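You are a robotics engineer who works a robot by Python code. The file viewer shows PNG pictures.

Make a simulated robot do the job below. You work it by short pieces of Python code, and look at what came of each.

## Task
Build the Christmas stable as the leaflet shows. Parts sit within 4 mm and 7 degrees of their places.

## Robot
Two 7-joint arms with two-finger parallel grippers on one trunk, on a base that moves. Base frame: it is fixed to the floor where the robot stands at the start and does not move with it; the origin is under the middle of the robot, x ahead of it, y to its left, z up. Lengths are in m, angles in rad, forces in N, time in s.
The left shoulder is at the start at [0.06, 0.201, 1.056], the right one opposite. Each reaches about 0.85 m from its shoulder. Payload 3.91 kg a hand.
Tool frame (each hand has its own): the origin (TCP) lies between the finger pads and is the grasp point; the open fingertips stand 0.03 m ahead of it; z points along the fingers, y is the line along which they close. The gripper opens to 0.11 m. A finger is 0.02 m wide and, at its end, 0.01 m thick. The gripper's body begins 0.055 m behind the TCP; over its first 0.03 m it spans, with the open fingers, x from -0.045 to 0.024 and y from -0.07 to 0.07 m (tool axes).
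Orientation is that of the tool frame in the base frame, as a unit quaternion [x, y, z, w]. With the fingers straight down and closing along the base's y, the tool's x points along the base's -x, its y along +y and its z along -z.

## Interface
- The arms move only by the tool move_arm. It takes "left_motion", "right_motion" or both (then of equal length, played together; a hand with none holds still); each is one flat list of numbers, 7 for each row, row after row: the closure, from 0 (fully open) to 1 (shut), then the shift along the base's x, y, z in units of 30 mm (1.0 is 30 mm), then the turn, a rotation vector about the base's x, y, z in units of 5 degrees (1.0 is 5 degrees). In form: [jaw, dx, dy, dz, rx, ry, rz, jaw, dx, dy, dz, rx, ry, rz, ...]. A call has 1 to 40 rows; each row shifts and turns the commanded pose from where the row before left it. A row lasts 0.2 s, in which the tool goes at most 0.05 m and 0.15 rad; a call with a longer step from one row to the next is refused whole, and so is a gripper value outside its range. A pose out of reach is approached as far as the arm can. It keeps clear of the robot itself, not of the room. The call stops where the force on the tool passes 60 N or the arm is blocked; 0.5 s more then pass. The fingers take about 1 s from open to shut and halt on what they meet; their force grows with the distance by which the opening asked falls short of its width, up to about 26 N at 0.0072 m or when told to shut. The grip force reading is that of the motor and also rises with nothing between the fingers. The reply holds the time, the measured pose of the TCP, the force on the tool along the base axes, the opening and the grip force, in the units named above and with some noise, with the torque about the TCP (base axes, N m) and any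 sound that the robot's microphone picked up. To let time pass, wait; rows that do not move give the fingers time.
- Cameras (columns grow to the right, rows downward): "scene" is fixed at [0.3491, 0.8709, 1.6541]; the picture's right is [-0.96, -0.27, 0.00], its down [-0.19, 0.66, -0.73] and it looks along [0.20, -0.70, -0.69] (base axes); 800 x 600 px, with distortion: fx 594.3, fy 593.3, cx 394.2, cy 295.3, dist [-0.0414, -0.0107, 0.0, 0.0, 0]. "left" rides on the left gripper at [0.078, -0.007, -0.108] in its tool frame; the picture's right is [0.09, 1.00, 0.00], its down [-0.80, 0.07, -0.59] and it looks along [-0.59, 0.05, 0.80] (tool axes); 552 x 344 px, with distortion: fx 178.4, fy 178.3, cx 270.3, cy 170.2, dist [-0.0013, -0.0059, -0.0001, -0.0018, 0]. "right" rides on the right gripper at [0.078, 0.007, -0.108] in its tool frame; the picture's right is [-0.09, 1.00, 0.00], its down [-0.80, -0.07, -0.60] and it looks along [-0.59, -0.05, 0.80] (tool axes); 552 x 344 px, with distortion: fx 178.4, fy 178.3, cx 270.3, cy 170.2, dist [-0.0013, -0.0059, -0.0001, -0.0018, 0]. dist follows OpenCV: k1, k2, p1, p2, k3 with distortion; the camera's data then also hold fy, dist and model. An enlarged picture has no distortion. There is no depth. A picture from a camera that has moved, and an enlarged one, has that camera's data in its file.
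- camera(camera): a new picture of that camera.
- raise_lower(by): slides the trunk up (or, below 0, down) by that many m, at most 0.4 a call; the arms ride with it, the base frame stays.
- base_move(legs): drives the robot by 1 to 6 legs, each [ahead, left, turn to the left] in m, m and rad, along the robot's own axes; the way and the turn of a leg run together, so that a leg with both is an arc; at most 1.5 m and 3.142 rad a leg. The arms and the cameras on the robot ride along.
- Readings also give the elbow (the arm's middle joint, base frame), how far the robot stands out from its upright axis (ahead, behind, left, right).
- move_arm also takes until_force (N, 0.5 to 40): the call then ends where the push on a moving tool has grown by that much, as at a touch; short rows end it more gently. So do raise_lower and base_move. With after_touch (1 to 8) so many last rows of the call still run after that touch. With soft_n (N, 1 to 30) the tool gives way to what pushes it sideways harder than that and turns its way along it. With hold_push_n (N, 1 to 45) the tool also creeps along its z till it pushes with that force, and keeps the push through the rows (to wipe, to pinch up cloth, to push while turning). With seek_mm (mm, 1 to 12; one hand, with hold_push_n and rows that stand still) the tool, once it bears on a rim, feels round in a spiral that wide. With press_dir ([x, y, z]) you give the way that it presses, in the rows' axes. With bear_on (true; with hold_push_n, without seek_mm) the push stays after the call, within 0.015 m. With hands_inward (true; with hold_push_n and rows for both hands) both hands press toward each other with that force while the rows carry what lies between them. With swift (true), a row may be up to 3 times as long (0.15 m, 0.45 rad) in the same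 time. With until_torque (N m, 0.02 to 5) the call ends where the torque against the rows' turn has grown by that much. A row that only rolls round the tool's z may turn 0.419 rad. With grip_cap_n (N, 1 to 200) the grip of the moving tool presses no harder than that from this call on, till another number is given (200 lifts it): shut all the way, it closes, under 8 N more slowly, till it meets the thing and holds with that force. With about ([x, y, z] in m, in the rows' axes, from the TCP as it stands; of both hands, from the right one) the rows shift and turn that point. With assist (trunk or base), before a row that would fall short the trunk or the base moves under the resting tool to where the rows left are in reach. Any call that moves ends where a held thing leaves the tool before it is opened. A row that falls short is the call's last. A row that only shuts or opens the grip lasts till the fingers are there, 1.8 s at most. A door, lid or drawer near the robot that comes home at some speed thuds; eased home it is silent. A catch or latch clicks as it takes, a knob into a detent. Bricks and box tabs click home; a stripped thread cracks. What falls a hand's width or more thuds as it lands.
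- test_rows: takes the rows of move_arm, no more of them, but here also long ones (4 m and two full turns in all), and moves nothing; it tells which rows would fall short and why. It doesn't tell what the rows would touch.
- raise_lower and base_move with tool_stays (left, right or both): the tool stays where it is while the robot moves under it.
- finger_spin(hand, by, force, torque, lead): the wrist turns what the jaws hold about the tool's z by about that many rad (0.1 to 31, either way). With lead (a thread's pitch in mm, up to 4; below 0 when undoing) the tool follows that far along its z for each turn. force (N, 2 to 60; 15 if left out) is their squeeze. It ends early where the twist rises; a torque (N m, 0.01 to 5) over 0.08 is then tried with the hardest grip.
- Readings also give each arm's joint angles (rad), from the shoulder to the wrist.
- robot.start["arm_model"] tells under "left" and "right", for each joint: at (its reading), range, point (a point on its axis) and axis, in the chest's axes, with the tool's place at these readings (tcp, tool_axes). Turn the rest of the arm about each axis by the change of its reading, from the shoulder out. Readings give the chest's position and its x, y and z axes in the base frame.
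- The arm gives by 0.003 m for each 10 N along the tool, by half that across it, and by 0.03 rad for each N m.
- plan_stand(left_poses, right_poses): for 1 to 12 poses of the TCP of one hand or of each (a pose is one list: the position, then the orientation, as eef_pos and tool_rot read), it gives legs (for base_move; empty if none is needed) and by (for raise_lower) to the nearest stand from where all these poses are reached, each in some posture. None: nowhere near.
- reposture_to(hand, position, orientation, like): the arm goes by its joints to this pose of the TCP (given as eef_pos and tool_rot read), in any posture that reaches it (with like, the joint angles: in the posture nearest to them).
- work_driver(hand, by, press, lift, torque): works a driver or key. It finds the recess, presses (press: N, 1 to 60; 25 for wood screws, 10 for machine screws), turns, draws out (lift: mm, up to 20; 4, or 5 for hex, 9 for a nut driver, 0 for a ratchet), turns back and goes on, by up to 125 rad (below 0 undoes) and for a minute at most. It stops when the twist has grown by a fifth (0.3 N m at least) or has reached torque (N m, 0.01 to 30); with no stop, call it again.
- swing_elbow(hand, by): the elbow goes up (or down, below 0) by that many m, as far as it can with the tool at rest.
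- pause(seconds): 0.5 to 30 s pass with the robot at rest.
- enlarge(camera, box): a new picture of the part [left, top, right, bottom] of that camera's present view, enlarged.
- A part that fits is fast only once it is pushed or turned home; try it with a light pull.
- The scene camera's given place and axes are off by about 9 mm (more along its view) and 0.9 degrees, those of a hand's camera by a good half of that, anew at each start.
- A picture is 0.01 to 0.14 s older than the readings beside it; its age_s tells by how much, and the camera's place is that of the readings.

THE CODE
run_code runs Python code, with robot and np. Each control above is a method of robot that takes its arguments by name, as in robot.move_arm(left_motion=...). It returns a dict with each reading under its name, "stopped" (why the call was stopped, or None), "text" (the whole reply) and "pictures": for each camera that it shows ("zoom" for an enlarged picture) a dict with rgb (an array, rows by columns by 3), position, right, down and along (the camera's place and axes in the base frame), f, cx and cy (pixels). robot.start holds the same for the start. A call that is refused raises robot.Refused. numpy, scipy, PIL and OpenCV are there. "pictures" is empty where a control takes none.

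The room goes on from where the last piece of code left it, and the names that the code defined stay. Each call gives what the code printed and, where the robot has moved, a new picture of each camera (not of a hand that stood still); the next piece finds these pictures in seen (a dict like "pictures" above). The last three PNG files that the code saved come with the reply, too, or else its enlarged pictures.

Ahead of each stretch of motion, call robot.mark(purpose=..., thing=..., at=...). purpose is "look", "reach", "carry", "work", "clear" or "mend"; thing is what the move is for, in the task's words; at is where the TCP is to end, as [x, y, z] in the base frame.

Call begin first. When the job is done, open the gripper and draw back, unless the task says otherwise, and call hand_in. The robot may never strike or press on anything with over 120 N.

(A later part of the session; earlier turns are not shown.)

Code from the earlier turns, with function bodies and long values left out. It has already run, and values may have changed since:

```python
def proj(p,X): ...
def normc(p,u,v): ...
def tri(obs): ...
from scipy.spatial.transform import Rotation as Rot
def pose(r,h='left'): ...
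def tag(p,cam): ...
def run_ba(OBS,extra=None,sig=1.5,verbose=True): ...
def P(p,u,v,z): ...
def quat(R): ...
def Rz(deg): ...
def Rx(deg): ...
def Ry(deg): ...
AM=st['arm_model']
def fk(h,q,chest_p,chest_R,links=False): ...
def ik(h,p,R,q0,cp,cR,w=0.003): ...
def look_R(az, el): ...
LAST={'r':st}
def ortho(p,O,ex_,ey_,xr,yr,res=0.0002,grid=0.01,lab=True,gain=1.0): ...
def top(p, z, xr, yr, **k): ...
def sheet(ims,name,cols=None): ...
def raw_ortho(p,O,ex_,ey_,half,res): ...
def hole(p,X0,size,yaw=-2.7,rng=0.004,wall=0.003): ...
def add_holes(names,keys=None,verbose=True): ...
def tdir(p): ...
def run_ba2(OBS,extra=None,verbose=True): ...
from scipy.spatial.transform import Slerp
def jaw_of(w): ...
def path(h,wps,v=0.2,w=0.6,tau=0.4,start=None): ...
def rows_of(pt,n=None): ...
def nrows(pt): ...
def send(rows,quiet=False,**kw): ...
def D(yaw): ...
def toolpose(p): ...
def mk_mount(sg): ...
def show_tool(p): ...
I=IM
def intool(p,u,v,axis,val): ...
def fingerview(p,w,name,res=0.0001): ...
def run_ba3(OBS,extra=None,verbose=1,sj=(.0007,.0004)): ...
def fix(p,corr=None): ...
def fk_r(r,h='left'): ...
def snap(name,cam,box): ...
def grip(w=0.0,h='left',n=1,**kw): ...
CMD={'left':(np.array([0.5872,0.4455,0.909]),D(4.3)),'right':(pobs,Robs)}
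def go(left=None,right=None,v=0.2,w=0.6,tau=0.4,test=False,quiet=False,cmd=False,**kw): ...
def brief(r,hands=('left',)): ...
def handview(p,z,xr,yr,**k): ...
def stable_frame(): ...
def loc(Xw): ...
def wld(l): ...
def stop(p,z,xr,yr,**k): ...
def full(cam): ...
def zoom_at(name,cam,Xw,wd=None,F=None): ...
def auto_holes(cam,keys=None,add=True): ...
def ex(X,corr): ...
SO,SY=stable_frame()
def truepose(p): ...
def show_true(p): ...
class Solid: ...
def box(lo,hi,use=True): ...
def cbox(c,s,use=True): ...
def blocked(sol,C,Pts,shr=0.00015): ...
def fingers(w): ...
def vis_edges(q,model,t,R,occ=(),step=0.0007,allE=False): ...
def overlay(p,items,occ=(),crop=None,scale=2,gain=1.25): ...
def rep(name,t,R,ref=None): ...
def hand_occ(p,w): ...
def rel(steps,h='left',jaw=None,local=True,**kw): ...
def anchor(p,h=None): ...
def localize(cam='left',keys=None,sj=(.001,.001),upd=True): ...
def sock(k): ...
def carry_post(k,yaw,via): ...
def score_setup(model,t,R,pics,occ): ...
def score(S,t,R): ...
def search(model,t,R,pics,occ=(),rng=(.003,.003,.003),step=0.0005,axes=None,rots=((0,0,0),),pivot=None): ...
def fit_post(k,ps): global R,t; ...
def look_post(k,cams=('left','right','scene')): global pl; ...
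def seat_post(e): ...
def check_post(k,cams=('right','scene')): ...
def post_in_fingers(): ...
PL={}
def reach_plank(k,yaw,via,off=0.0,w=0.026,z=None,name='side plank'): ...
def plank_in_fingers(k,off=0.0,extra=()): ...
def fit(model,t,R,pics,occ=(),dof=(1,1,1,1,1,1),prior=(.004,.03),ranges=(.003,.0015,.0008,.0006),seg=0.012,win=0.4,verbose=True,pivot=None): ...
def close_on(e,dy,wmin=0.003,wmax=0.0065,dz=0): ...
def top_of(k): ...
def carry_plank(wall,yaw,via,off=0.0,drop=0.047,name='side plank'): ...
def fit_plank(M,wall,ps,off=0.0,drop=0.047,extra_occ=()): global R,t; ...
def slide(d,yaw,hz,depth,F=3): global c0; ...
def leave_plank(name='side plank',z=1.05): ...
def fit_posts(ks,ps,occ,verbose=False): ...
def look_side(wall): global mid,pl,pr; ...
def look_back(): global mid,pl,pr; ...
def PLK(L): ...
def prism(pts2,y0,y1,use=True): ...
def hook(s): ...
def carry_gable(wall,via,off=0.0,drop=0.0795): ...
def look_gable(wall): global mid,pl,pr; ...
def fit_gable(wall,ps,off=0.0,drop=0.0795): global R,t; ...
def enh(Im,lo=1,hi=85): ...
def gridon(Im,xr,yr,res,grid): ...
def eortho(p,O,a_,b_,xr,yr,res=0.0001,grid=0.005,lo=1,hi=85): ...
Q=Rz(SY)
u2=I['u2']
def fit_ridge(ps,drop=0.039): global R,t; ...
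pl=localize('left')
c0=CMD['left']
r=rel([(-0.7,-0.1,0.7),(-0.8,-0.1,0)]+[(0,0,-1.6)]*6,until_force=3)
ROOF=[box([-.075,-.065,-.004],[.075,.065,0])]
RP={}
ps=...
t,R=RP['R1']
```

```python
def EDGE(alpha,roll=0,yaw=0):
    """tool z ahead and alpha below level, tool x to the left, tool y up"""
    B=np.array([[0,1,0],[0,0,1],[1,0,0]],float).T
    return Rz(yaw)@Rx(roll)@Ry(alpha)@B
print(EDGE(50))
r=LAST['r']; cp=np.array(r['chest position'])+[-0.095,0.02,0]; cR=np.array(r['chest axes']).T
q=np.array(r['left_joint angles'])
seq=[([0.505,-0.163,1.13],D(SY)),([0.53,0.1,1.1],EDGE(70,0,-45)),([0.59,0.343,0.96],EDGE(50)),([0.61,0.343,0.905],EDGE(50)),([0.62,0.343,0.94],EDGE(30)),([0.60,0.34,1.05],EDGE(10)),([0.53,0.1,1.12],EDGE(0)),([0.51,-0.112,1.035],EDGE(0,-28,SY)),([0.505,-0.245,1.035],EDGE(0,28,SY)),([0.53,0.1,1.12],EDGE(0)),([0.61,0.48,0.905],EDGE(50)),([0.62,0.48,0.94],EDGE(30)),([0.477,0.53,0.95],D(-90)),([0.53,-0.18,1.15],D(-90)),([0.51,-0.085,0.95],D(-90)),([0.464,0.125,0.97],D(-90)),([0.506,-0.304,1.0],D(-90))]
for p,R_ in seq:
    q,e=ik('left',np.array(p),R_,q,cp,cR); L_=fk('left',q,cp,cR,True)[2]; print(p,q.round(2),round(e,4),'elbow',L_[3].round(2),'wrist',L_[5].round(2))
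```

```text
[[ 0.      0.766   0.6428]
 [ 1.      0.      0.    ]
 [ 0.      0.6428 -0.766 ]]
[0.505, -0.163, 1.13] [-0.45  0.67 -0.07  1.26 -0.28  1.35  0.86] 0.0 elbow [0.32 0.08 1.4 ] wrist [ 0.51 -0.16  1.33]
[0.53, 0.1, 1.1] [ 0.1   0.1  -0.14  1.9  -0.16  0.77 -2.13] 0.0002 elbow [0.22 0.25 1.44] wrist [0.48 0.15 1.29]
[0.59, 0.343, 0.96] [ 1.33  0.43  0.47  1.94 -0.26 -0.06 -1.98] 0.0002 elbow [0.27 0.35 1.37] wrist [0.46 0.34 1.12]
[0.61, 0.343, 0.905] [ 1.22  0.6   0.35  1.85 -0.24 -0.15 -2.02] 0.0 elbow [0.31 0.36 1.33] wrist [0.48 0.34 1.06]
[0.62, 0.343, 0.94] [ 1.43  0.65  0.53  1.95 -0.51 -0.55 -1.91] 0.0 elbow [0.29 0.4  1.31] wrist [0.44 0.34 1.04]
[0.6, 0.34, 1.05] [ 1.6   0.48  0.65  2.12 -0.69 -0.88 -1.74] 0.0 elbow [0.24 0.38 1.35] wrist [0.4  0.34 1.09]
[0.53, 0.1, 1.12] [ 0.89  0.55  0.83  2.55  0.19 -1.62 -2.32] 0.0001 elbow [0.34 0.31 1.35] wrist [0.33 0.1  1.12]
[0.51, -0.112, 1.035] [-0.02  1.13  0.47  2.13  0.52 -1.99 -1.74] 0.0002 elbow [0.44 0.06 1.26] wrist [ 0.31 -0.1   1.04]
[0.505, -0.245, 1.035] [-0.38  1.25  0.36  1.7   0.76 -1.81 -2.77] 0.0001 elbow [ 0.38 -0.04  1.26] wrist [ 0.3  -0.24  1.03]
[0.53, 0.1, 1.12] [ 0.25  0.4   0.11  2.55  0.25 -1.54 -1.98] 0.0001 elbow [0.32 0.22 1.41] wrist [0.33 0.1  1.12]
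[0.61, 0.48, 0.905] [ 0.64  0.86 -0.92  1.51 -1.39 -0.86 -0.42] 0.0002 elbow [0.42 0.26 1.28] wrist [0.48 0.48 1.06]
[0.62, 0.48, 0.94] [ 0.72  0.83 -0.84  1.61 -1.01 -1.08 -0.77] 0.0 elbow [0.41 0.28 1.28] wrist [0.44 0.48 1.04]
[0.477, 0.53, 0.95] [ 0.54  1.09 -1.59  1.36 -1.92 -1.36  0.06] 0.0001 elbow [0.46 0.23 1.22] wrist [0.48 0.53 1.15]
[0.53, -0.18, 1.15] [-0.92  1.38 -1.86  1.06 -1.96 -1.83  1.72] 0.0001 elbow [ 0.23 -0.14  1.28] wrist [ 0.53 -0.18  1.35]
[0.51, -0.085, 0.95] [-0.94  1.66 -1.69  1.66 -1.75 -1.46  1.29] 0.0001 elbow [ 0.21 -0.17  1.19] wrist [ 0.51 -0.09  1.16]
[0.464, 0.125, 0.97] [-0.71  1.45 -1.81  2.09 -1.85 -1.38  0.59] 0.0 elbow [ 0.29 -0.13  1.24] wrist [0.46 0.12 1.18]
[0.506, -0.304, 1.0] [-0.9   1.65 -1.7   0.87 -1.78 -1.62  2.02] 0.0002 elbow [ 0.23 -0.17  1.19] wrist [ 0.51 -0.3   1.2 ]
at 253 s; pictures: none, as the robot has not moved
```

```python
def try_stand(dx,dy,dz,head,show=(3,4,7,8,10,11,12,13,14,15,16)):
    r=LAST['r']; cp=np.array(r['chest position'])+[dx,dy,dz]; cR=Rz(head); q=np.array(r['left_joint angles']); print('stand',cp,head)
    qn=np.array([0,0.7,0,1.4,0,0,0.])
    for i,(p,R_) in enumerate(seq):
        q0=q.copy(); q0[2]=0; q,e=ik('left',np.array(p),R_,q0,cp,cR); L_=fk('left',q,cp,cR,True)[2]
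        if i in show: print('  ',p,q.round(2),round(e,3),'elbow',L_[3].round(2))
try_stand(-0.15,0.03,0,-25); try_stand(-0.10,0.02,-0.07,-25); try_stand(-0.16,0.02,-0.07,-25)
```

```text
stand [-0.0505  0.0049  1.1241] -25
   [0.61, 0.343, 0.905] [ 1.03  0.66  0.22  1.68 -0.22 -0.07 -1.95] 0.0 elbow [0.29 0.35 1.31]
   [0.62, 0.343, 0.94] [ 1.15  0.67  0.31  1.79 -0.49 -0.5  -1.77] 0.0 elbow [0.28 0.37 1.31]
   [0.51, -0.112, 1.035] [ 0.03  1.1   0.43  1.99  0.46 -1.81 -1.79] 0.0 elbow [0.39 0.09 1.26]
   [0.505, -0.245, 1.035] [-0.43  1.23  0.18  1.57  0.8  -1.59 -2.75] 0.0 elbow [ 0.31 -0.04  1.27]
   [0.61, 0.48, 0.905] [ 0.57  0.97 -1.02  1.35 -1.38 -0.86 -0.23] 0.0 elbow [0.39 0.25 1.25]
   [0.62, 0.48, 0.94] [ 0.91  0.76 -0.41  1.47 -1.14 -0.76 -0.82] 0.0 elbow [0.33 0.33 1.29]
   [0.477, 0.53, 0.95] [ 0.58  0.91 -1.23  1.2  -2.27 -1.2   0.35] 0.0 elbow [0.38 0.26 1.27]
   [0.53, -0.18, 1.15] [-0.61  1.01 -0.79  0.75 -2.84 -1.59  2.11] 0.0 elbow [ 0.26 -0.02  1.35]
   [0.51, -0.085, 0.95] [-0.54  0.99 -0.72  1.43 -2.84 -0.91  1.9 ] 0.0 elbow [ 0.28 -0.01  1.35]
   [0.464, 0.125, 0.97] [-0.44  0.65 -0.97  1.89 -2.84 -0.73  1.42] 0.0 elbow [0.26 0.09 1.41]
   [0.506, -0.304, 1.0] [-0.56  1.4  -0.63  0.48 -2.84 -1.46  2.34] 0.0 elbow [ 0.28 -0.09  1.24]
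stand [-0.0005 -0.0051  1.0541] -25
   [0.61, 0.343, 0.905] [ 1.23  0.42  0.4   1.85  0.34  0.01 -2.53] 0.0 elbow [0.28 0.34 1.3 ]
   [0.62, 0.343, 0.94] [ 1.72  0.58  0.97  1.97 -0.17 -0.33 -2.27] 0.0 elbow [0.23 0.41 1.26]
   [0.51, -0.112, 1.035] [-0.1   0.88  0.47  2.16  0.69 -1.83 -1.78] 0.0 elbow [0.39 0.09 1.27]
   [0.505, -0.245, 1.035] [-0.56  1.04  0.18  1.73  0.96 -1.63 -2.79] 0.0 elbow [ 0.33 -0.03  1.27]
   [0.61, 0.48, 0.905] [ 1.38  0.52  0.28  1.51  0.64  0.36 -2.96] 0.0 elbow [0.28 0.37 1.27]
   [0.62, 0.48, 0.94] [ 1.98  0.81  1.18  1.62  0.26  0.07 -2.98] 0.0 elbow [0.17 0.46 1.2 ]
   [0.477, 0.53, 0.95] [ 1.25  0.42  0.02  1.3  -0.14  1.09 -2.32] 0.0 elbow [0.27 0.34 1.3 ]
   [0.53, -0.18, 1.15] [-0.42  0.77  0.02  0.83 -0.33  1.7  -0.71] 0.0 elbow [0.33 0.06 1.32]
   [0.51, -0.085, 0.95] [-0.23  0.65 -0.04  1.6  -0.38  1.   -0.72] 0.0 elbow [0.34 0.11 1.32]
   [0.464, 0.125, 0.97] [ 0.05  0.18 -0.18  2.01 -0.39  0.91 -1.12] 0.0 elbow [0.24 0.23 1.37]
   [0.506, -0.304, 1.0] [-0.5   1.13  0.01  0.75 -0.32  1.45 -0.56] 0.0 elbow [ 0.34 -0.04  1.24]
stand [-0.0605 -0.0051  1.0541] -25
   [0.61, 0.343, 0.905] [ 0.98  0.52  0.18  1.64  0.16  0.11 -2.26] 0.0 elbow [0.26 0.32 1.28]
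   [0.62, 0.343, 0.94] [ 1.4   0.58  0.69  1.77 -0.26 -0.27 -2.07] 0.0 elbow [0.22 0.38 1.26]
   [0.51, -0.112, 1.035] [-0.03  0.86  0.41  2.03  0.59 -1.65 -1.83] 0.0 elbow [0.34 0.11 1.26]
   [0.505, -0.245, 1.035] [-0.48  1.05  0.13  1.62  0.88 -1.49 -2.82] 0.0 elbow [ 0.28 -0.02  1.26]
   [0.61, 0.48, 0.905] [ 1.22  0.63  0.21  1.3   0.44  0.41 -2.7 ] 0.0 elbow [0.25 0.37 1.25]
   [0.62, 0.48, 0.94] [ 1.73  0.8   0.99  1.43  0.36  0.11 -2.98] 0.0 elbow [0.17 0.45 1.19]
   [0.477, 0.53, 0.95] [ 1.06  0.56 -0.16  1.07 -0.05  1.19 -2.3 ] 0.0 elbow [0.26 0.34 1.27]
   [0.53, -0.18, 1.15] [-0.39  0.98 -0.14  0.41 -0.23  1.86 -0.88] 0.0 elbow [0.3  0.01 1.27]
   [0.51, -0.085, 0.95] [-0.19  0.75 -0.1   1.37 -0.32  1.08 -0.86] 0.0 elbow [0.3 0.1 1.3]
   [0.464, 0.125, 0.97] [ 0.11  0.32 -0.16  1.8  -0.35  0.97 -1.2 ] 0.0 elbow [0.22 0.22 1.35]
   [0.506, -0.304, 1.0] [-0.43  1.34  0.    0.29 -0.32  1.66 -0.7 ] 0.001 elbow [ 0.3  -0.07  1.18]
at 253 s; pictures: none, as the robot has not moved
```

```python
import inspect
F=full('scene'); 
from PIL import Image
Image.fromarray(F['rgb']).save('scene_now.png')
p=zoom_at('s_roofs','scene',(0.62,0.40,0.88),wd=330,F=F); Image.fromarray(p['rgb']).save('s_roofs.png')
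p=zoom_at('s_stable','scene',(0.58,-0.18,1.0),wd=200,F=F); Image.fromarray(p['rgb']).save('s_stable.png')
print(LAST['r']['text'])
```

```text
time: 253.1
left_eef_pos: [0.5979, -0.184, 1.0917]
left_tool_rot: [0.022, 1.0, -0.001, 0.001]
left_wrist_force: [-0.3, 0.0, 2.0]
left_wrist_torque: [-0.01, -0.01, -0.01]
left_gripper_width: 0.0129
left_grip_force: 26.3
left_joint angles: [-0.433, 0.698, -0.077, 1.347, -0.291, 1.234, 0.874]
left_elbow: [0.4149, 0.0567, 1.4003]
right_eef_pos: [0.47, -0.4783, 1.0996]
right_tool_rot: [-0.481, 0.759, 0.234, 0.37]
right_wrist_force: [-0.4, 0.6, 0.8]
right_wrist_torque: [0.04, 0.03, -0.01]
right_gripper_width: 0.1099
right_grip_force: 0.2
right_joint angles: [0.44, 0.632, 0.164, 1.272, 0.436, 1.426, -1.972]
right_elbow: [0.1574, -0.4632, 1.3509]
left joints allow a turn about the tool's z of: [4.189, -2.967]
trunk travel left (down, up): [-0.569, 0.021]
robot x, y, heading: [0.0953, -0.0226, -0.435]
stands out: [0.601, 0.287, 0.292, 0.478]
chest position: [0.0995, -0.0251, 1.1241]
chest axes: [[0.9073, -0.4204, -0.0035], [0.4204, 0.9073, 0.0023], [0.0022, -0.0035, 1.0]]
stopped in row 8 (left hand): the force on the tool changed by as much as was asked; the commanded pose now lies on the row's line, as far along as the tool got
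at 253 s; pictures: scene_now.png, s_roofs.png, s_stable.png
```

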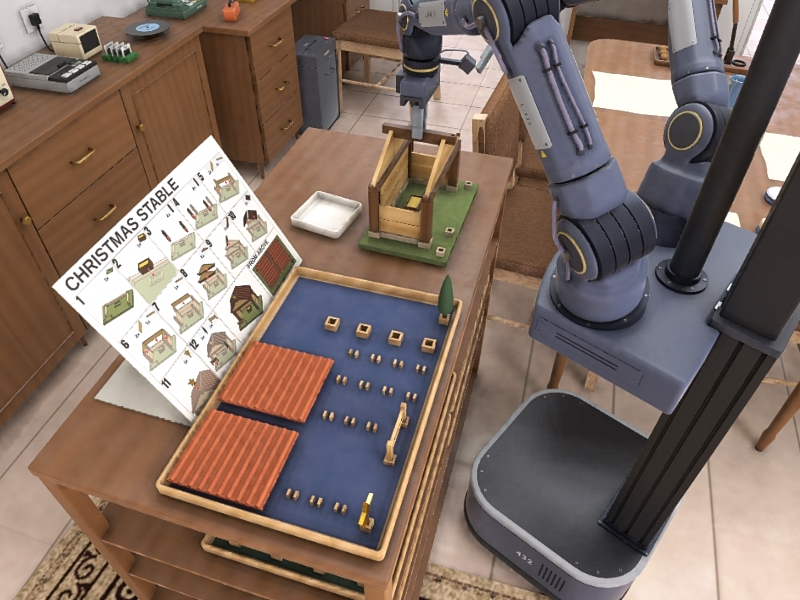

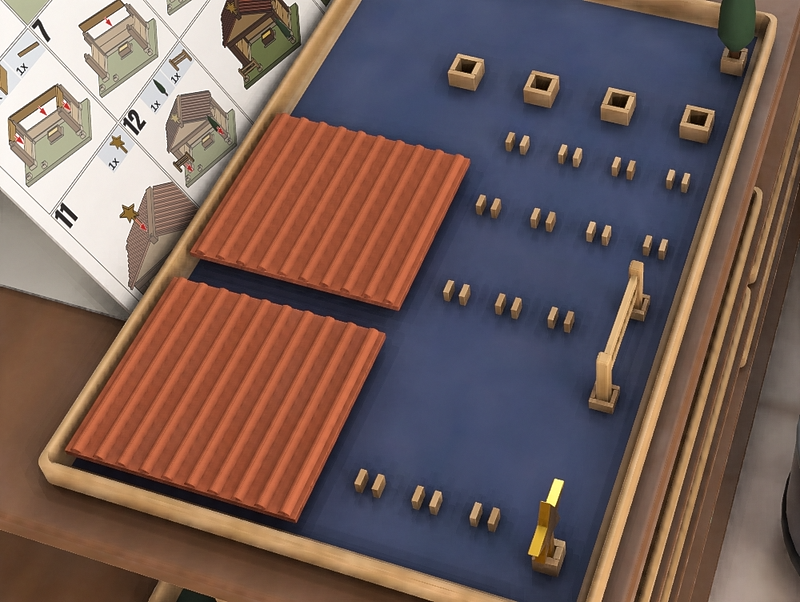

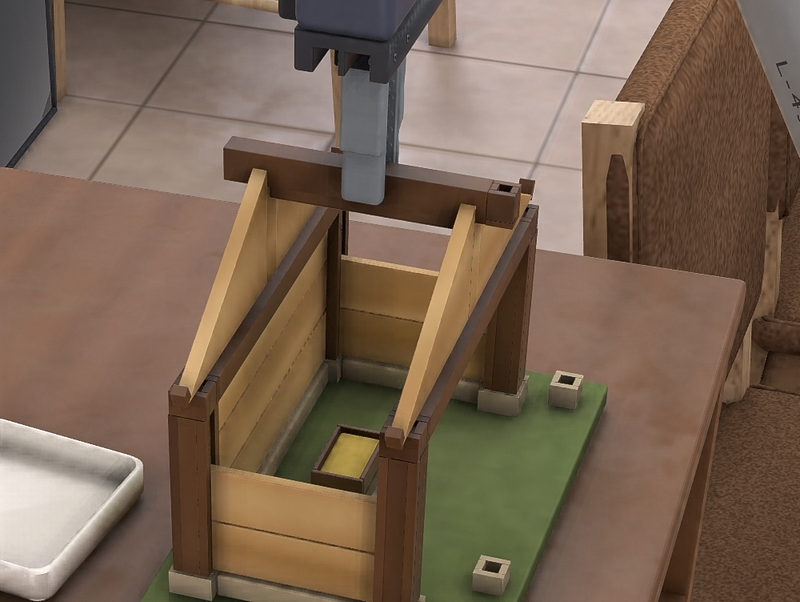

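```python
def up(p,s=1.5):
    im=Image.fromarray(p['rgb']); return im.resize((int(im.width*s),int(im.height*s)),Image.LANCZOS)
p=snap('lf10','scene',[205,190,305,265]); up(p).save('lf10.png')
p=snap('lf12','scene',[160,310,270,392]); up(p).save('lf12.png')
p=snap('lf13','scene',[210,240,310,330]); up(p).save('lf13.png')
```

```text
at 253 s; pictures: lf10.png, lf12.png, lf13.png
```

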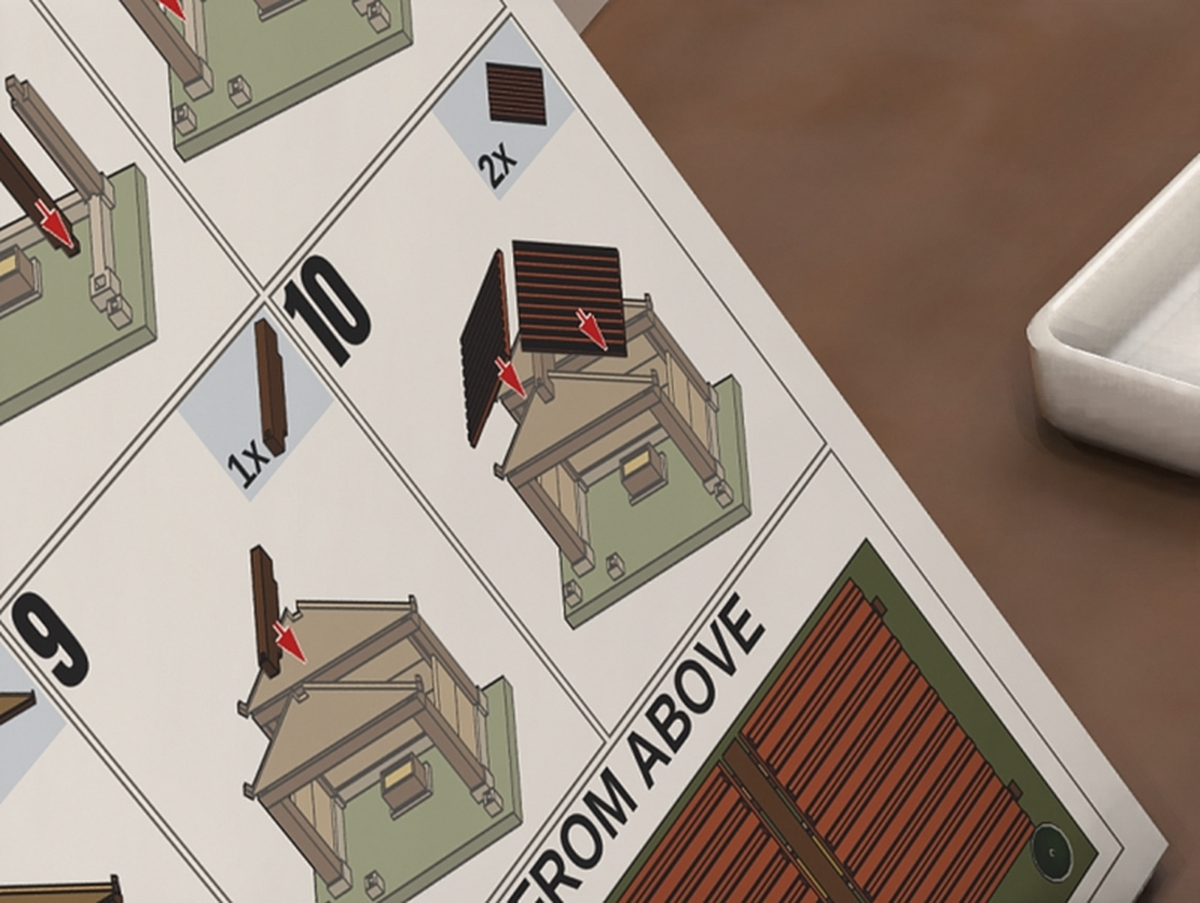

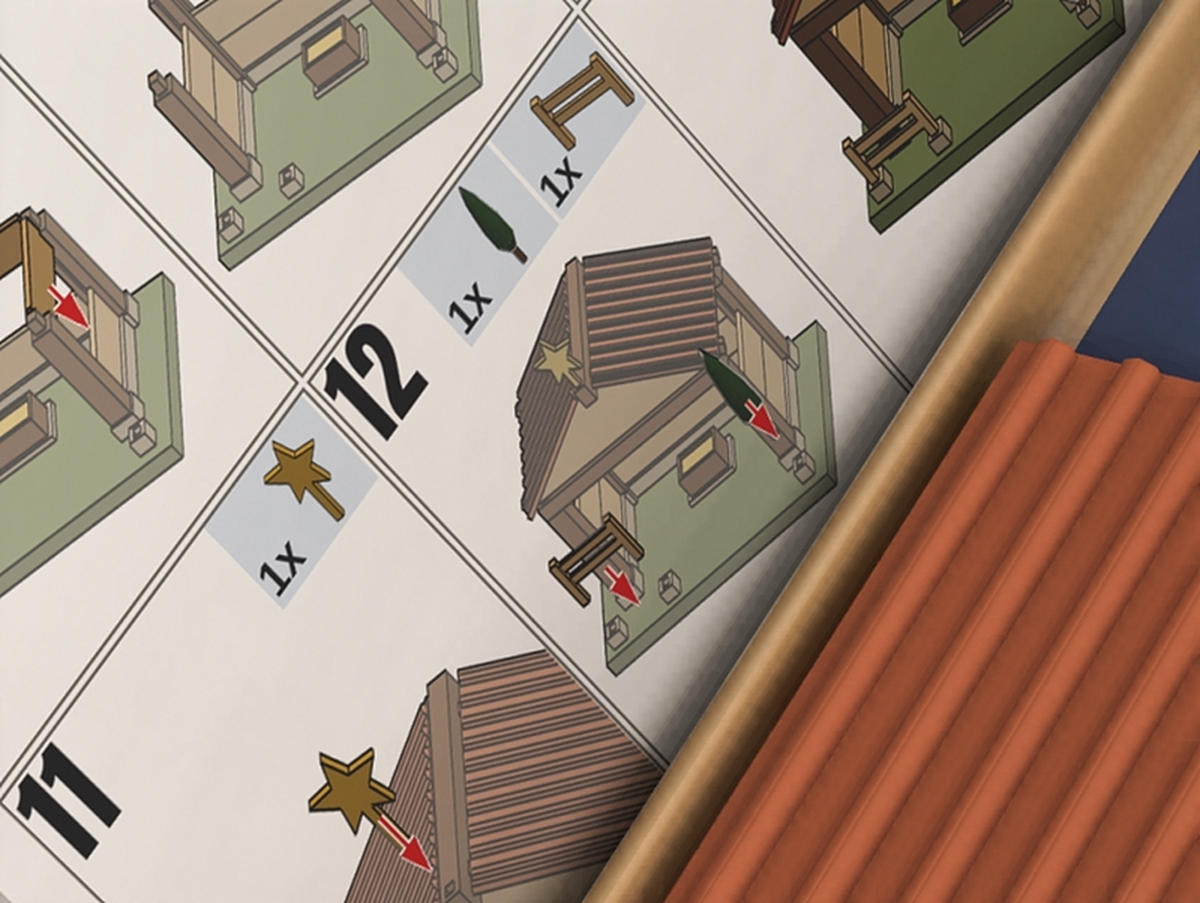

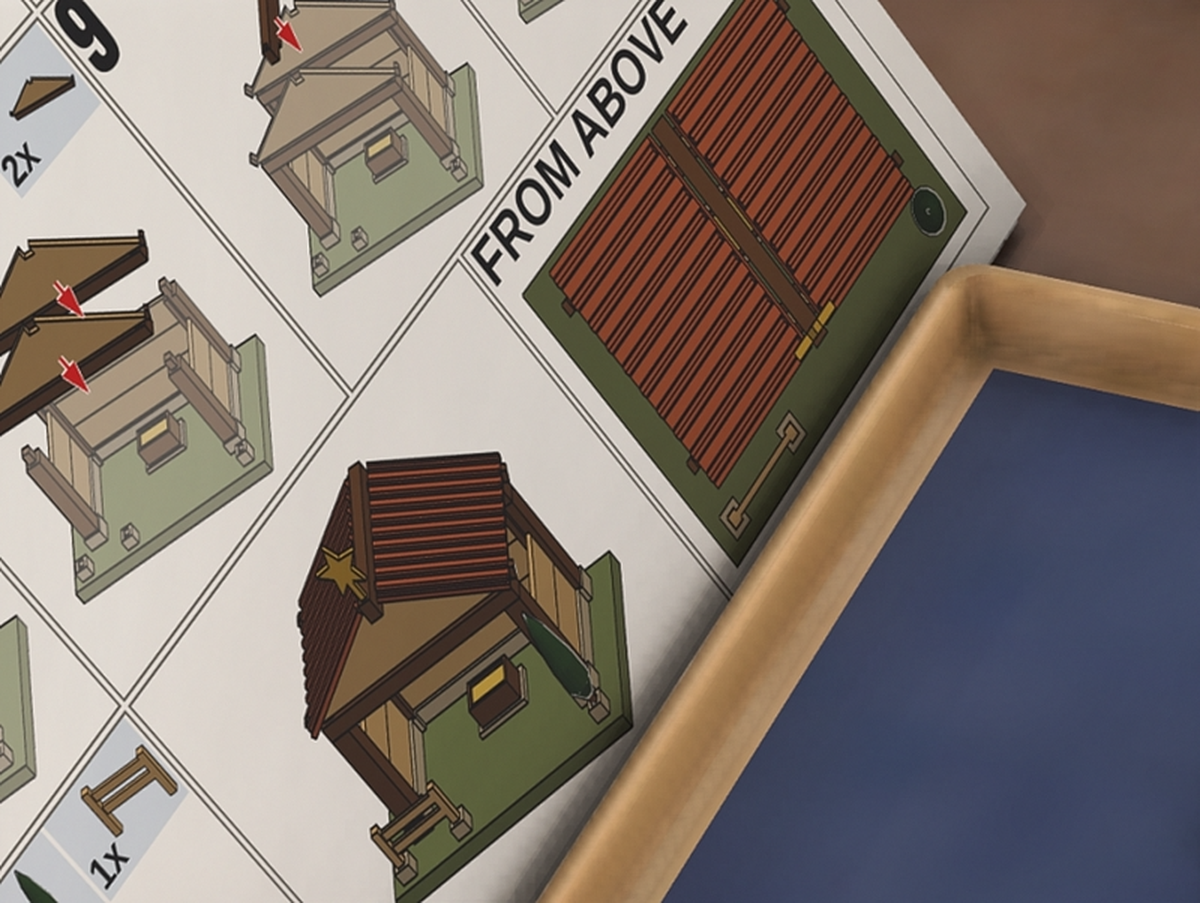

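```python
for i,(p,R_) in enumerate(seq): print(i,np.round(p,3),Rot.from_matrix(R_).as_matrix()[:,2].round(2),R_[:,0].round(2))
print(np.array(AM['left']['range']).round(2).tolist())
allshow=tuple(range(len(seq)))
try_stand(-0.15,0.03,0,-25,allshow)
try_stand(-0.0953,0.0226,0,0,allshow)
try_stand(-0.11,0.0226,0,-12,allshow)
# footprint on scene
import cv2
F=full('scene'); q=fix(F); im=F['rgb'].copy()
for c,col in (((-0.055,0.007),(255,0,0)),((0,0),(0,255,0))):
    for a in np.linspace(0,2*np.pi,90):
        u,v=proj(q,np.array([c[0]+0.29*np.cos(a),c[1]+0.29*np.sin(a),0.0]))
        cv2.circle(im,(int(u),int(v)),1,col,-1)
Image.fromarray(im).save('foot.png')
```

```text
0 [ 0.505 -0.163  1.13 ] [ 0.  0. -1.] [-1.    0.04  0.  ]
1 [0.53 0.1  1.1 ] [ 0.24 -0.24 -0.94] [0.71 0.71 0.  ]
2 [0.59  0.343 0.96 ] [ 0.64  0.   -0.77] [0. 1. 0.]
3 [0.61  0.343 0.905] [ 0.64  0.   -0.77] [0. 1. 0.]
4 [0.62  0.343 0.94 ] [ 0.87  0.   -0.5 ] [0. 1. 0.]
5 [0.6  0.34 1.05] [ 0.98  0.   -0.17] [0. 1. 0.]
6 [0.53 0.1  1.12] [1. 0. 0.] [0. 1. 0.]
7 [ 0.51  -0.112  1.035] [ 1.   -0.04 -0.  ] [ 0.04  0.88 -0.47]
8 [ 0.505 -0.245  1.035] [ 1.   -0.04  0.  ] [0.04 0.88 0.47]
9 [0.53 0.1  1.12] [1. 0. 0.] [0. 1. 0.]
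10 [0.61  0.48  0.905] [ 0.64  0.   -0.77] [0. 1. 0.]
11 [0.62 0.48 0.94] [ 0.87  0.   -0.5 ] [0. 1. 0.]
12 [0.477 0.53  0.95 ] [ 0.  0. -1.] [-0.  1.  0.]
13 [ 0.53 -0.18  1.15] [ 0.  0. -1.] [-0.  1.  0.]
14 [ 0.51  -0.085  0.95 ] [ 0.  0. -1.] [-0.  1.  0.]
15 [0.464 0.125 0.97 ] [ 0.  0. -1.] [-0.  1.  0.]
16 [ 0.506 -0.304  1.   ] [ 0.  0. -1.] [-0.  1.  0.]
[[-2.25, 2.25], [-1.47, 2.06], [-2.57, 2.57], [0.03, 2.65], [-2.86, 2.86], [-2.01, 2.01], [-3.0, 3.0]]
stand [-0.0505  0.0049  1.1241] -25
   [0.505, -0.163, 1.13] [-0.36  0.81 -0.04  1.01 -0.31  1.45  0.79] 0.0 elbow [0.29 0.06 1.37]
   [0.53, 0.1, 1.1] [ 0.45  0.26  0.26  1.71 -0.28  0.83 -2.04] 0.0 elbow [0.22 0.26 1.42]
   [0.59, 0.343, 0.96] [ 1.07  0.5   0.27  1.77 -0.19  0.   -1.96] 0.0 elbow [0.26 0.34 1.36]
   [0.61, 0.343, 0.905] [ 1.03  0.66  0.22  1.68 -0.22 -0.07 -1.95] 0.0 elbow [0.29 0.35 1.31]
   [0.62, 0.343, 0.94] [ 1.15  0.67  0.31  1.79 -0.49 -0.5  -1.77] 0.0 elbow [0.28 0.37 1.31]
   [0.6, 0.34, 1.05] [ 1.12  0.48  0.21  1.97 -0.61 -0.89 -1.6 ] 0.0 elbow [0.25 0.35 1.36]
   [0.53, 0.1, 1.12] [ 0.48  0.46  0.34  2.37  0.22 -1.43 -2.11] 0.0 elbow [0.28 0.26 1.38]
   [0.51, -0.112, 1.035] [ 0.03  1.1   0.43  1.99  0.46 -1.81 -1.79] 0.0 elbow [0.39 0.09 1.26]
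   [0.505, -0.245, 1.035] [-0.43  1.23  0.18  1.57  0.8  -1.59 -2.75] 0.0 elbow [ 0.31 -0.04  1.27]
   [0.53, 0.1, 1.12] [ 0.06  0.44 -0.13  2.37  0.25 -1.38 -1.92] 0.0 elbow [0.27 0.2  1.41]
   [0.61, 0.48, 0.905] [ 0.57  0.97 -1.02  1.35 -1.38 -0.86 -0.23] 0.0 elbow [0.39 0.25 1.25]
   [0.62, 0.48, 0.94] [ 0.91  0.76 -0.41  1.47 -1.14 -0.76 -0.82] 0.0 elbow [0.33 0.33 1.29]
   [0.477, 0.53, 0.95] [ 0.58  0.91 -1.23  1.2  -2.27 -1.2   0.35] 0.0 elbow [0.38 0.26 1.27]
   [0.53, -0.18, 1.15] [-0.61  1.01 -0.79  0.75 -2.84 -1.59  2.11] 0.0 elbow [ 0.26 -0.02  1.35]
   [0.51, -0.085, 0.95] [-0.54  0.99 -0.72  1.43 -2.84 -0.91  1.9 ] 0.0 elbow [ 0.28 -0.01  1.35]
   [0.464, 0.125, 0.97] [-0.44  0.65 -0.97  1.89 -2.84 -0.73  1.42] 0.0 elbow [0.26 0.09 1.41]
   [0.506, -0.304, 1.0] [-0.56  1.4  -0.63  0.48 -2.84 -1.46  2.34] 0.0 elbow [ 0.28 -0.09  1.24]
stand [ 0.0042 -0.0025  1.1241] 0
   [0.505, -0.163, 1.13] [-0.73  1.11  0.07  0.72 -0.31  1.57  0.77] 0.0 elbow [0.29 0.06 1.34]
   [0.53, 0.1, 1.1] [ 0.22  0.58  0.66  1.6  -0.64  0.95 -1.72] 0.0 elbow [0.24 0.33 1.38]
   [0.59, 0.343, 0.96] [ 0.28  0.65 -0.08  1.73 -0.46 -0.01 -1.55] 0.0 elbow [0.26 0.34 1.36]
   [0.61, 0.343, 0.905] [ 0.29  0.82 -0.11  1.64 -0.45 -0.09 -1.56] 0.0 elbow [0.3  0.34 1.32]
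   [0.62, 0.343, 0.94] [ 0.36  0.81 -0.07  1.76 -0.41 -0.54 -1.67] 0.0 elbow [0.29 0.36 1.32]
   [0.6, 0.34, 1.05] [ 0.42  0.62  0.01  1.95 -0.46 -0.88 -1.69] 0.0 elbow [0.24 0.37 1.35]
   [0.53, 0.1, 1.12] [-0.14  0.68  0.23  2.25  0.32 -1.4  -2.12] 0.0 elbow [0.27 0.26 1.38]
   [0.51, -0.112, 1.035] [-0.47  1.26  0.39  1.83  0.53 -1.69 -1.79] 0.0 elbow [0.35 0.1  1.27]
   [0.505, -0.245, 1.035] [-0.89  1.41  0.18  1.37  0.87 -1.46 -2.8 ] 0.0 elbow [ 0.27 -0.03  1.26]
   [0.53, 0.1, 1.12] [-0.37  0.67 -0.04  2.25  0.35 -1.35 -1.97] 0.0 elbow [0.26 0.22 1.4 ]
   [0.61, 0.48, 0.905] [ 0.05  1.13 -1.06  1.36 -1.37 -0.79 -0.18] 0.0 elbow [0.37 0.26 1.26]
   [0.62, 0.48, 0.94] [ 0.33  0.89 -0.52  1.48 -1.05 -0.69 -0.87] 0.0 elbow [0.31 0.35 1.29]
   [0.477, 0.53, 0.95] [ 0.04  1.1  -1.34  1.23 -2.23 -1.21  0.4 ] 0.0 elbow [0.36 0.26 1.27]
   [0.53, -0.18, 1.15] [-0.83  1.33 -0.65  0.28 -2.8  -1.8   2.2 ] 0.0 elbow [ 0.28 -0.    1.28]
   [0.51, -0.085, 0.95] [-0.87  1.2  -0.59  1.23 -2.84 -1.01  1.96] 0.0 elbow [0.27 0.01 1.32]
   [0.464, 0.125, 0.97] [-0.77  0.84 -0.78  1.77 -2.84 -0.78  1.51] 0.0 elbow [0.24 0.11 1.4 ]
   [0.506, -0.304, 1.0] [-0.86  1.69 -0.53  0.05 -2.84 -1.63  2.41] 0.021 elbow [ 0.28 -0.05  1.17]
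stand [-0.0105 -0.0025  1.1241] -12
   [0.505, -0.163, 1.13] [-0.56  0.93  0.03  0.94 -0.32  1.48  0.81] 0.0 elbow [0.3  0.07 1.36]
   [0.53, 0.1, 1.1] [ 0.35  0.37  0.48  1.71 -0.45  0.86 -1.86] 0.0 elbow [0.23 0.3  1.41]
   [0.59, 0.343, 0.96] [ 0.64  0.54  0.05  1.81 -0.35 -0.03 -1.74] 0.0 elbow [0.27 0.34 1.36]
   [0.61, 0.343, 0.905] [ 0.63  0.71  0.01  1.71 -0.35 -0.11 -1.74] 0.0 elbow [0.31 0.35 1.32]
   [0.62, 0.343, 0.94] [ 0.73  0.71  0.08  1.83 -0.45 -0.56 -1.73] 0.0 elbow [0.3  0.37 1.32]
   [0.6, 0.34, 1.05] [ 0.76  0.52  0.1   2.01 -0.54 -0.91 -1.66] 0.0 elbow [0.25 0.36 1.36]
   [0.53, 0.1, 1.12] [ 0.15  0.57  0.29  2.36  0.28 -1.46 -2.13] 0.0 elbow [0.29 0.26 1.38]
   [0.51, -0.112, 1.035] [-0.24  1.2   0.42  1.93  0.51 -1.79 -1.79] 0.0 elbow [0.38 0.09 1.27]
   [0.505, -0.245, 1.035] [-0.68  1.33  0.19  1.49  0.85 -1.56 -2.77] 0.0 elbow [ 0.3  -0.03  1.27]
   [0.53, 0.1, 1.12] [-0.18  0.55 -0.08  2.36  0.32 -1.4  -1.95] 0.0 elbow [0.27 0.21 1.41]
   [0.61, 0.48, 0.905] [ 0.29  1.02 -1.04  1.42 -1.36 -0.82 -0.26] 0.0 elbow [0.39 0.26 1.26]
   [0.62, 0.48, 0.94] [ 0.62  0.79 -0.46  1.53 -1.09 -0.74 -0.89] 0.0 elbow [0.32 0.35 1.3 ]
   [0.477, 0.53, 0.95] [ 0.27  0.99 -1.32  1.28 -2.24 -1.18  0.33] 0.0 elbow [0.38 0.26 1.27]
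   [0.53, -0.18, 1.15] [-0.78  1.12 -0.73  0.66 -2.82 -1.63  2.14] 0.0 elbow [ 0.27 -0.01  1.34]
   [0.51, -0.085, 0.95] [-0.74  1.08 -0.65  1.39 -2.84 -0.93  1.94] 0.0 elbow [0.28 0.   1.34]
   [0.464, 0.125, 0.97] [-0.64  0.73 -0.89  1.88 -2.84 -0.73  1.47] 0.0 elbow [0.26 0.1  1.41]
   [0.506, -0.304, 1.0] [-0.72  1.56 -0.58  0.26 -2.84 -1.57  2.39] 0.001 elbow [ 0.29 -0.07  1.21]
at 253 s; pictures: foot.png
```

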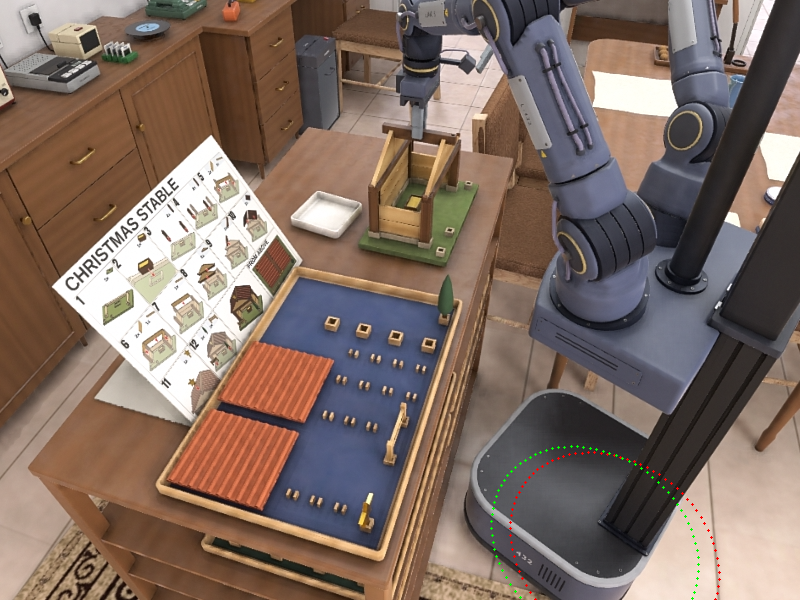

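```python
p0,R0=CMD['left']
robot.mark(purpose='clear',thing='ridge beam',at=[float(p0[0]),float(p0[1])+0.03,1.16])
r=grip(0.03)
r=go(left=[(p0+[0,0,0.045],None,0.03,0.12),(p0+[0.0,0.03,0.07],None,0.03)],cmd=True,v=0.18)
robot.mark(purpose='reach',thing='roof panel',at=[float(p0[0])-0.15,float(p0[1])+0.06,1.16])
r=robot.base_move(legs=[[-0.149,-0.036,0]],tool_stays='right'); LAST['r']=r; brief(r,('left','right')); print(r['robot x, y, heading'],r['chest position'])
CMD['left']=pose(r,'left'); CMD['right']=pose(r,'right')
```

```text
t=253.9 stopped=None
 left p=[ 0.598  -0.184   1.0909] rpy=[ 0.    0.   -2.52] F=[0.5, 0.8, -0.4] T=[0.03, -0.03, 0.02] w=0.03 g=0.1 | meanF [[-0.15, 0.22, 1.12]]
t=255.3 stopped=None
 left p=[ 0.5981 -0.1536  1.1599] rpy=[-0.11 -0.12 -2.52] F=[-0.1, 0.6, 0.2] T=[-0.03, -0.03, 0.03] w=0.03 g=0.0
t=259.0 stopped=None
 left p=[ 0.4484 -0.1248  1.1615] rpy=[-0.11 -0.   -2.52] F=[0.5, -0.5, -0.3] T=[-0.01, -0.05, -0.02] w=0.03 g=0.0
 right p=[ 0.4706 -0.4783  1.1013] rpy=[  0.49 -51.8   64.71] F=[-0.1, -0.1, 0.3] T=[-0.01, 0.0, 0.0] w=0.1099 g=0.1
[-0.0532, 0.007, -0.437] [-0.0447, -0.0049, 1.1258]
at 259 s; pictures: scene, left
```

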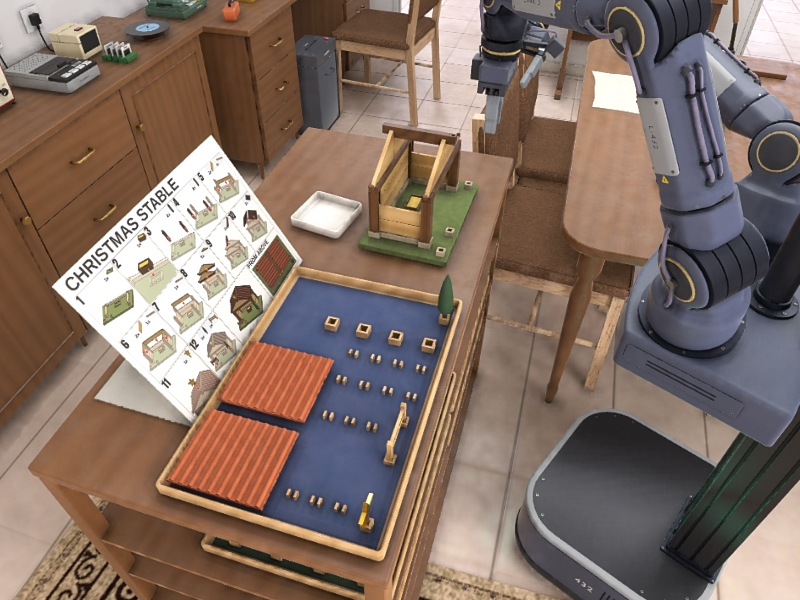

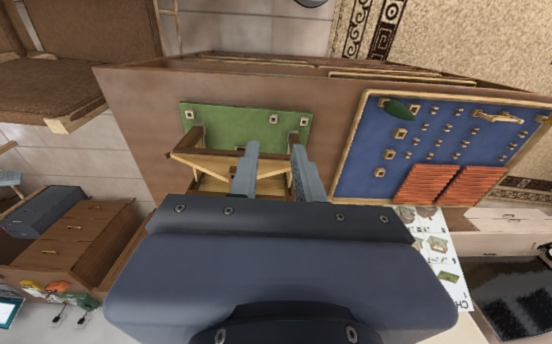

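```python
a=localize('left'); b=localize('right')
```

```text
f1 [-0.46  0.62] [8.9 8.9] 0.94; f2 [-0.51  0.5 ] [8.9 8.9] 0.95; tr [-0.85  0.4 ] [8.8 8.7] 0.95; 
left jit [-0.47 -0.17  0.84  0.64 -0.44 -0.37] res 0.6
f1 [-0.54 -1.85] [8.6 8.5] 0.92; f2 [-0.42 -1.37] [8.8 8.4] 0.94; tr [-0.21 -0.86] [8.7 8.6] 0.95; 
right jit [ 0.48 -0.02 -0.58 -0.13  0.21  0.3 ] res 0.4
at 259 s; pictures: 839_zoom.png, 840_zoom.png, 841_zoom.png
```

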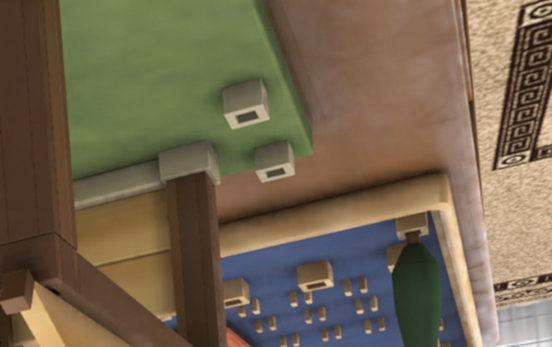

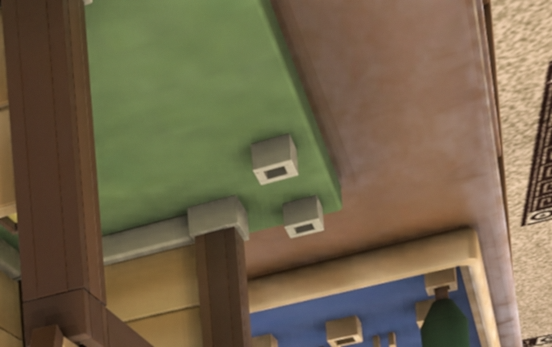

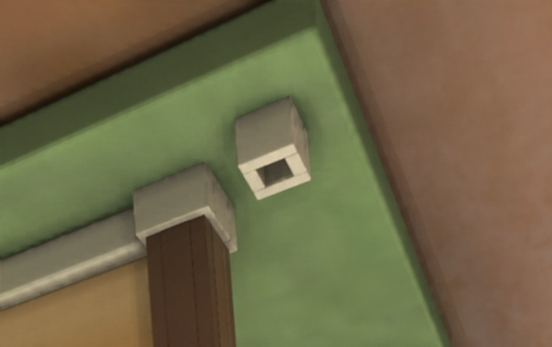

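```python
def tip2tcp(C,R,w): return np.array(C,float)+R[:,1]*w/2-0.028*R[:,2]
def tcp2tip(p,R,w): return np.array(p,float)-R[:,1]*w/2+0.028*R[:,2]
anchor(a,'left')
R50=EDGE(50); ph=tip2tcp((0.612,0.343,0.884),R50,0.03); print(ph,CMD['left'][0])
Rm=Slerp([0,1],Rot.from_matrix([CMD['left'][1],R50]))(0.6).as_matrix()
wp=[((0.52,0.17,1.09),Rm,0.03),(ph+[-0.02,0,0.05],R50,0.03),(ph,R50,0.03,0.1)]
go(left=wp,cmd=True,test=True)
wp2=wp+[(tip2tcp((0.622,0.343,0.873),R50,0.03),R50,0.03),(tip2tcp((0.648,0.343,0.92),EDGE(27),0.03),EDGE(27),0.03),((0.58,0.33,1.05),EDGE(10),0.03),((0.52,0.05,1.13),EDGE(0),0.03),((0.505,-0.245,1.08),EDGE(0,28,SY),0.03),((0.505,-0.245,1.035),EDGE(0,28,SY),0.03)]
go(left=wp2,cmd=True,test=True,v=0.3,w=1.0)
```

```text
[0.6055 0.343  0.9151] [ 0.4495 -0.1249  1.1607]
19 every row is in reach
29 every row is in reach
at 259 s; pictures: scene
```

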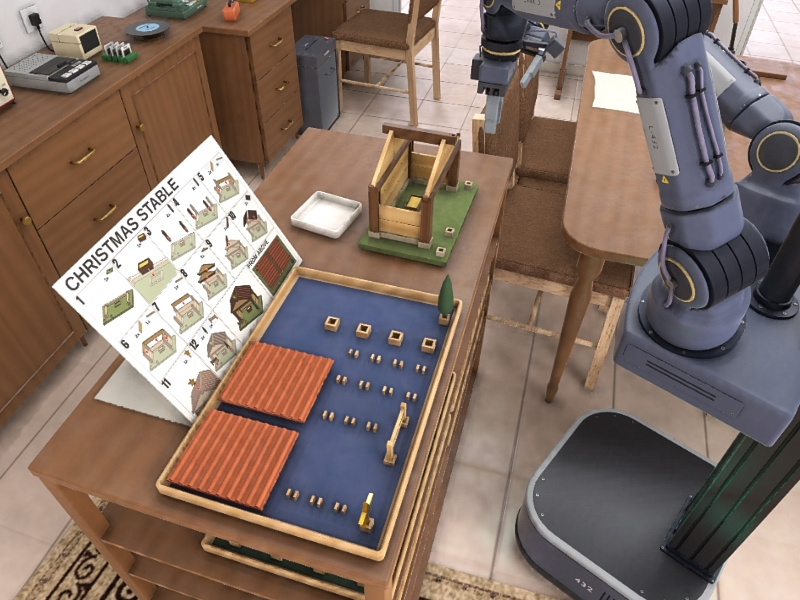

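```python
robot.mark(purpose='reach',thing='roof panel',at=[float(x) for x in ph])
r=go(left=wp,cmd=True)
print(r['left_joint angles'],r['left_elbow'],r['chest position'])
Fl=full('left'); Fs=full('scene')
Ce=np.array([0.618,0.343,0.877])
p1=zoom_at('r1_l','left',Ce,wd=150,F=Fl); p2=zoom_at('r1_s','scene',Ce,wd=134,F=Fs)
up(p1,2).save('a.png'); up(p2,1.4).save('b.png')
```

```text
t=263.7 stopped=None
 left p=[0.6039 0.3434 0.9144] rpy=[ 39.77   0.12 -89.61] F=[-0.1, 0.7, 0.6] T=[-0.01, 0.01, 0.02] w=0.03 g=0.1
[0.977, 0.616, 0.117, 1.714, -0.873, -0.106, -1.251] [0.2901, 0.3446, 1.3278] [-0.0449, -0.0046, 1.1259]
at 264 s; pictures: scene, left, a.png, b.png
```

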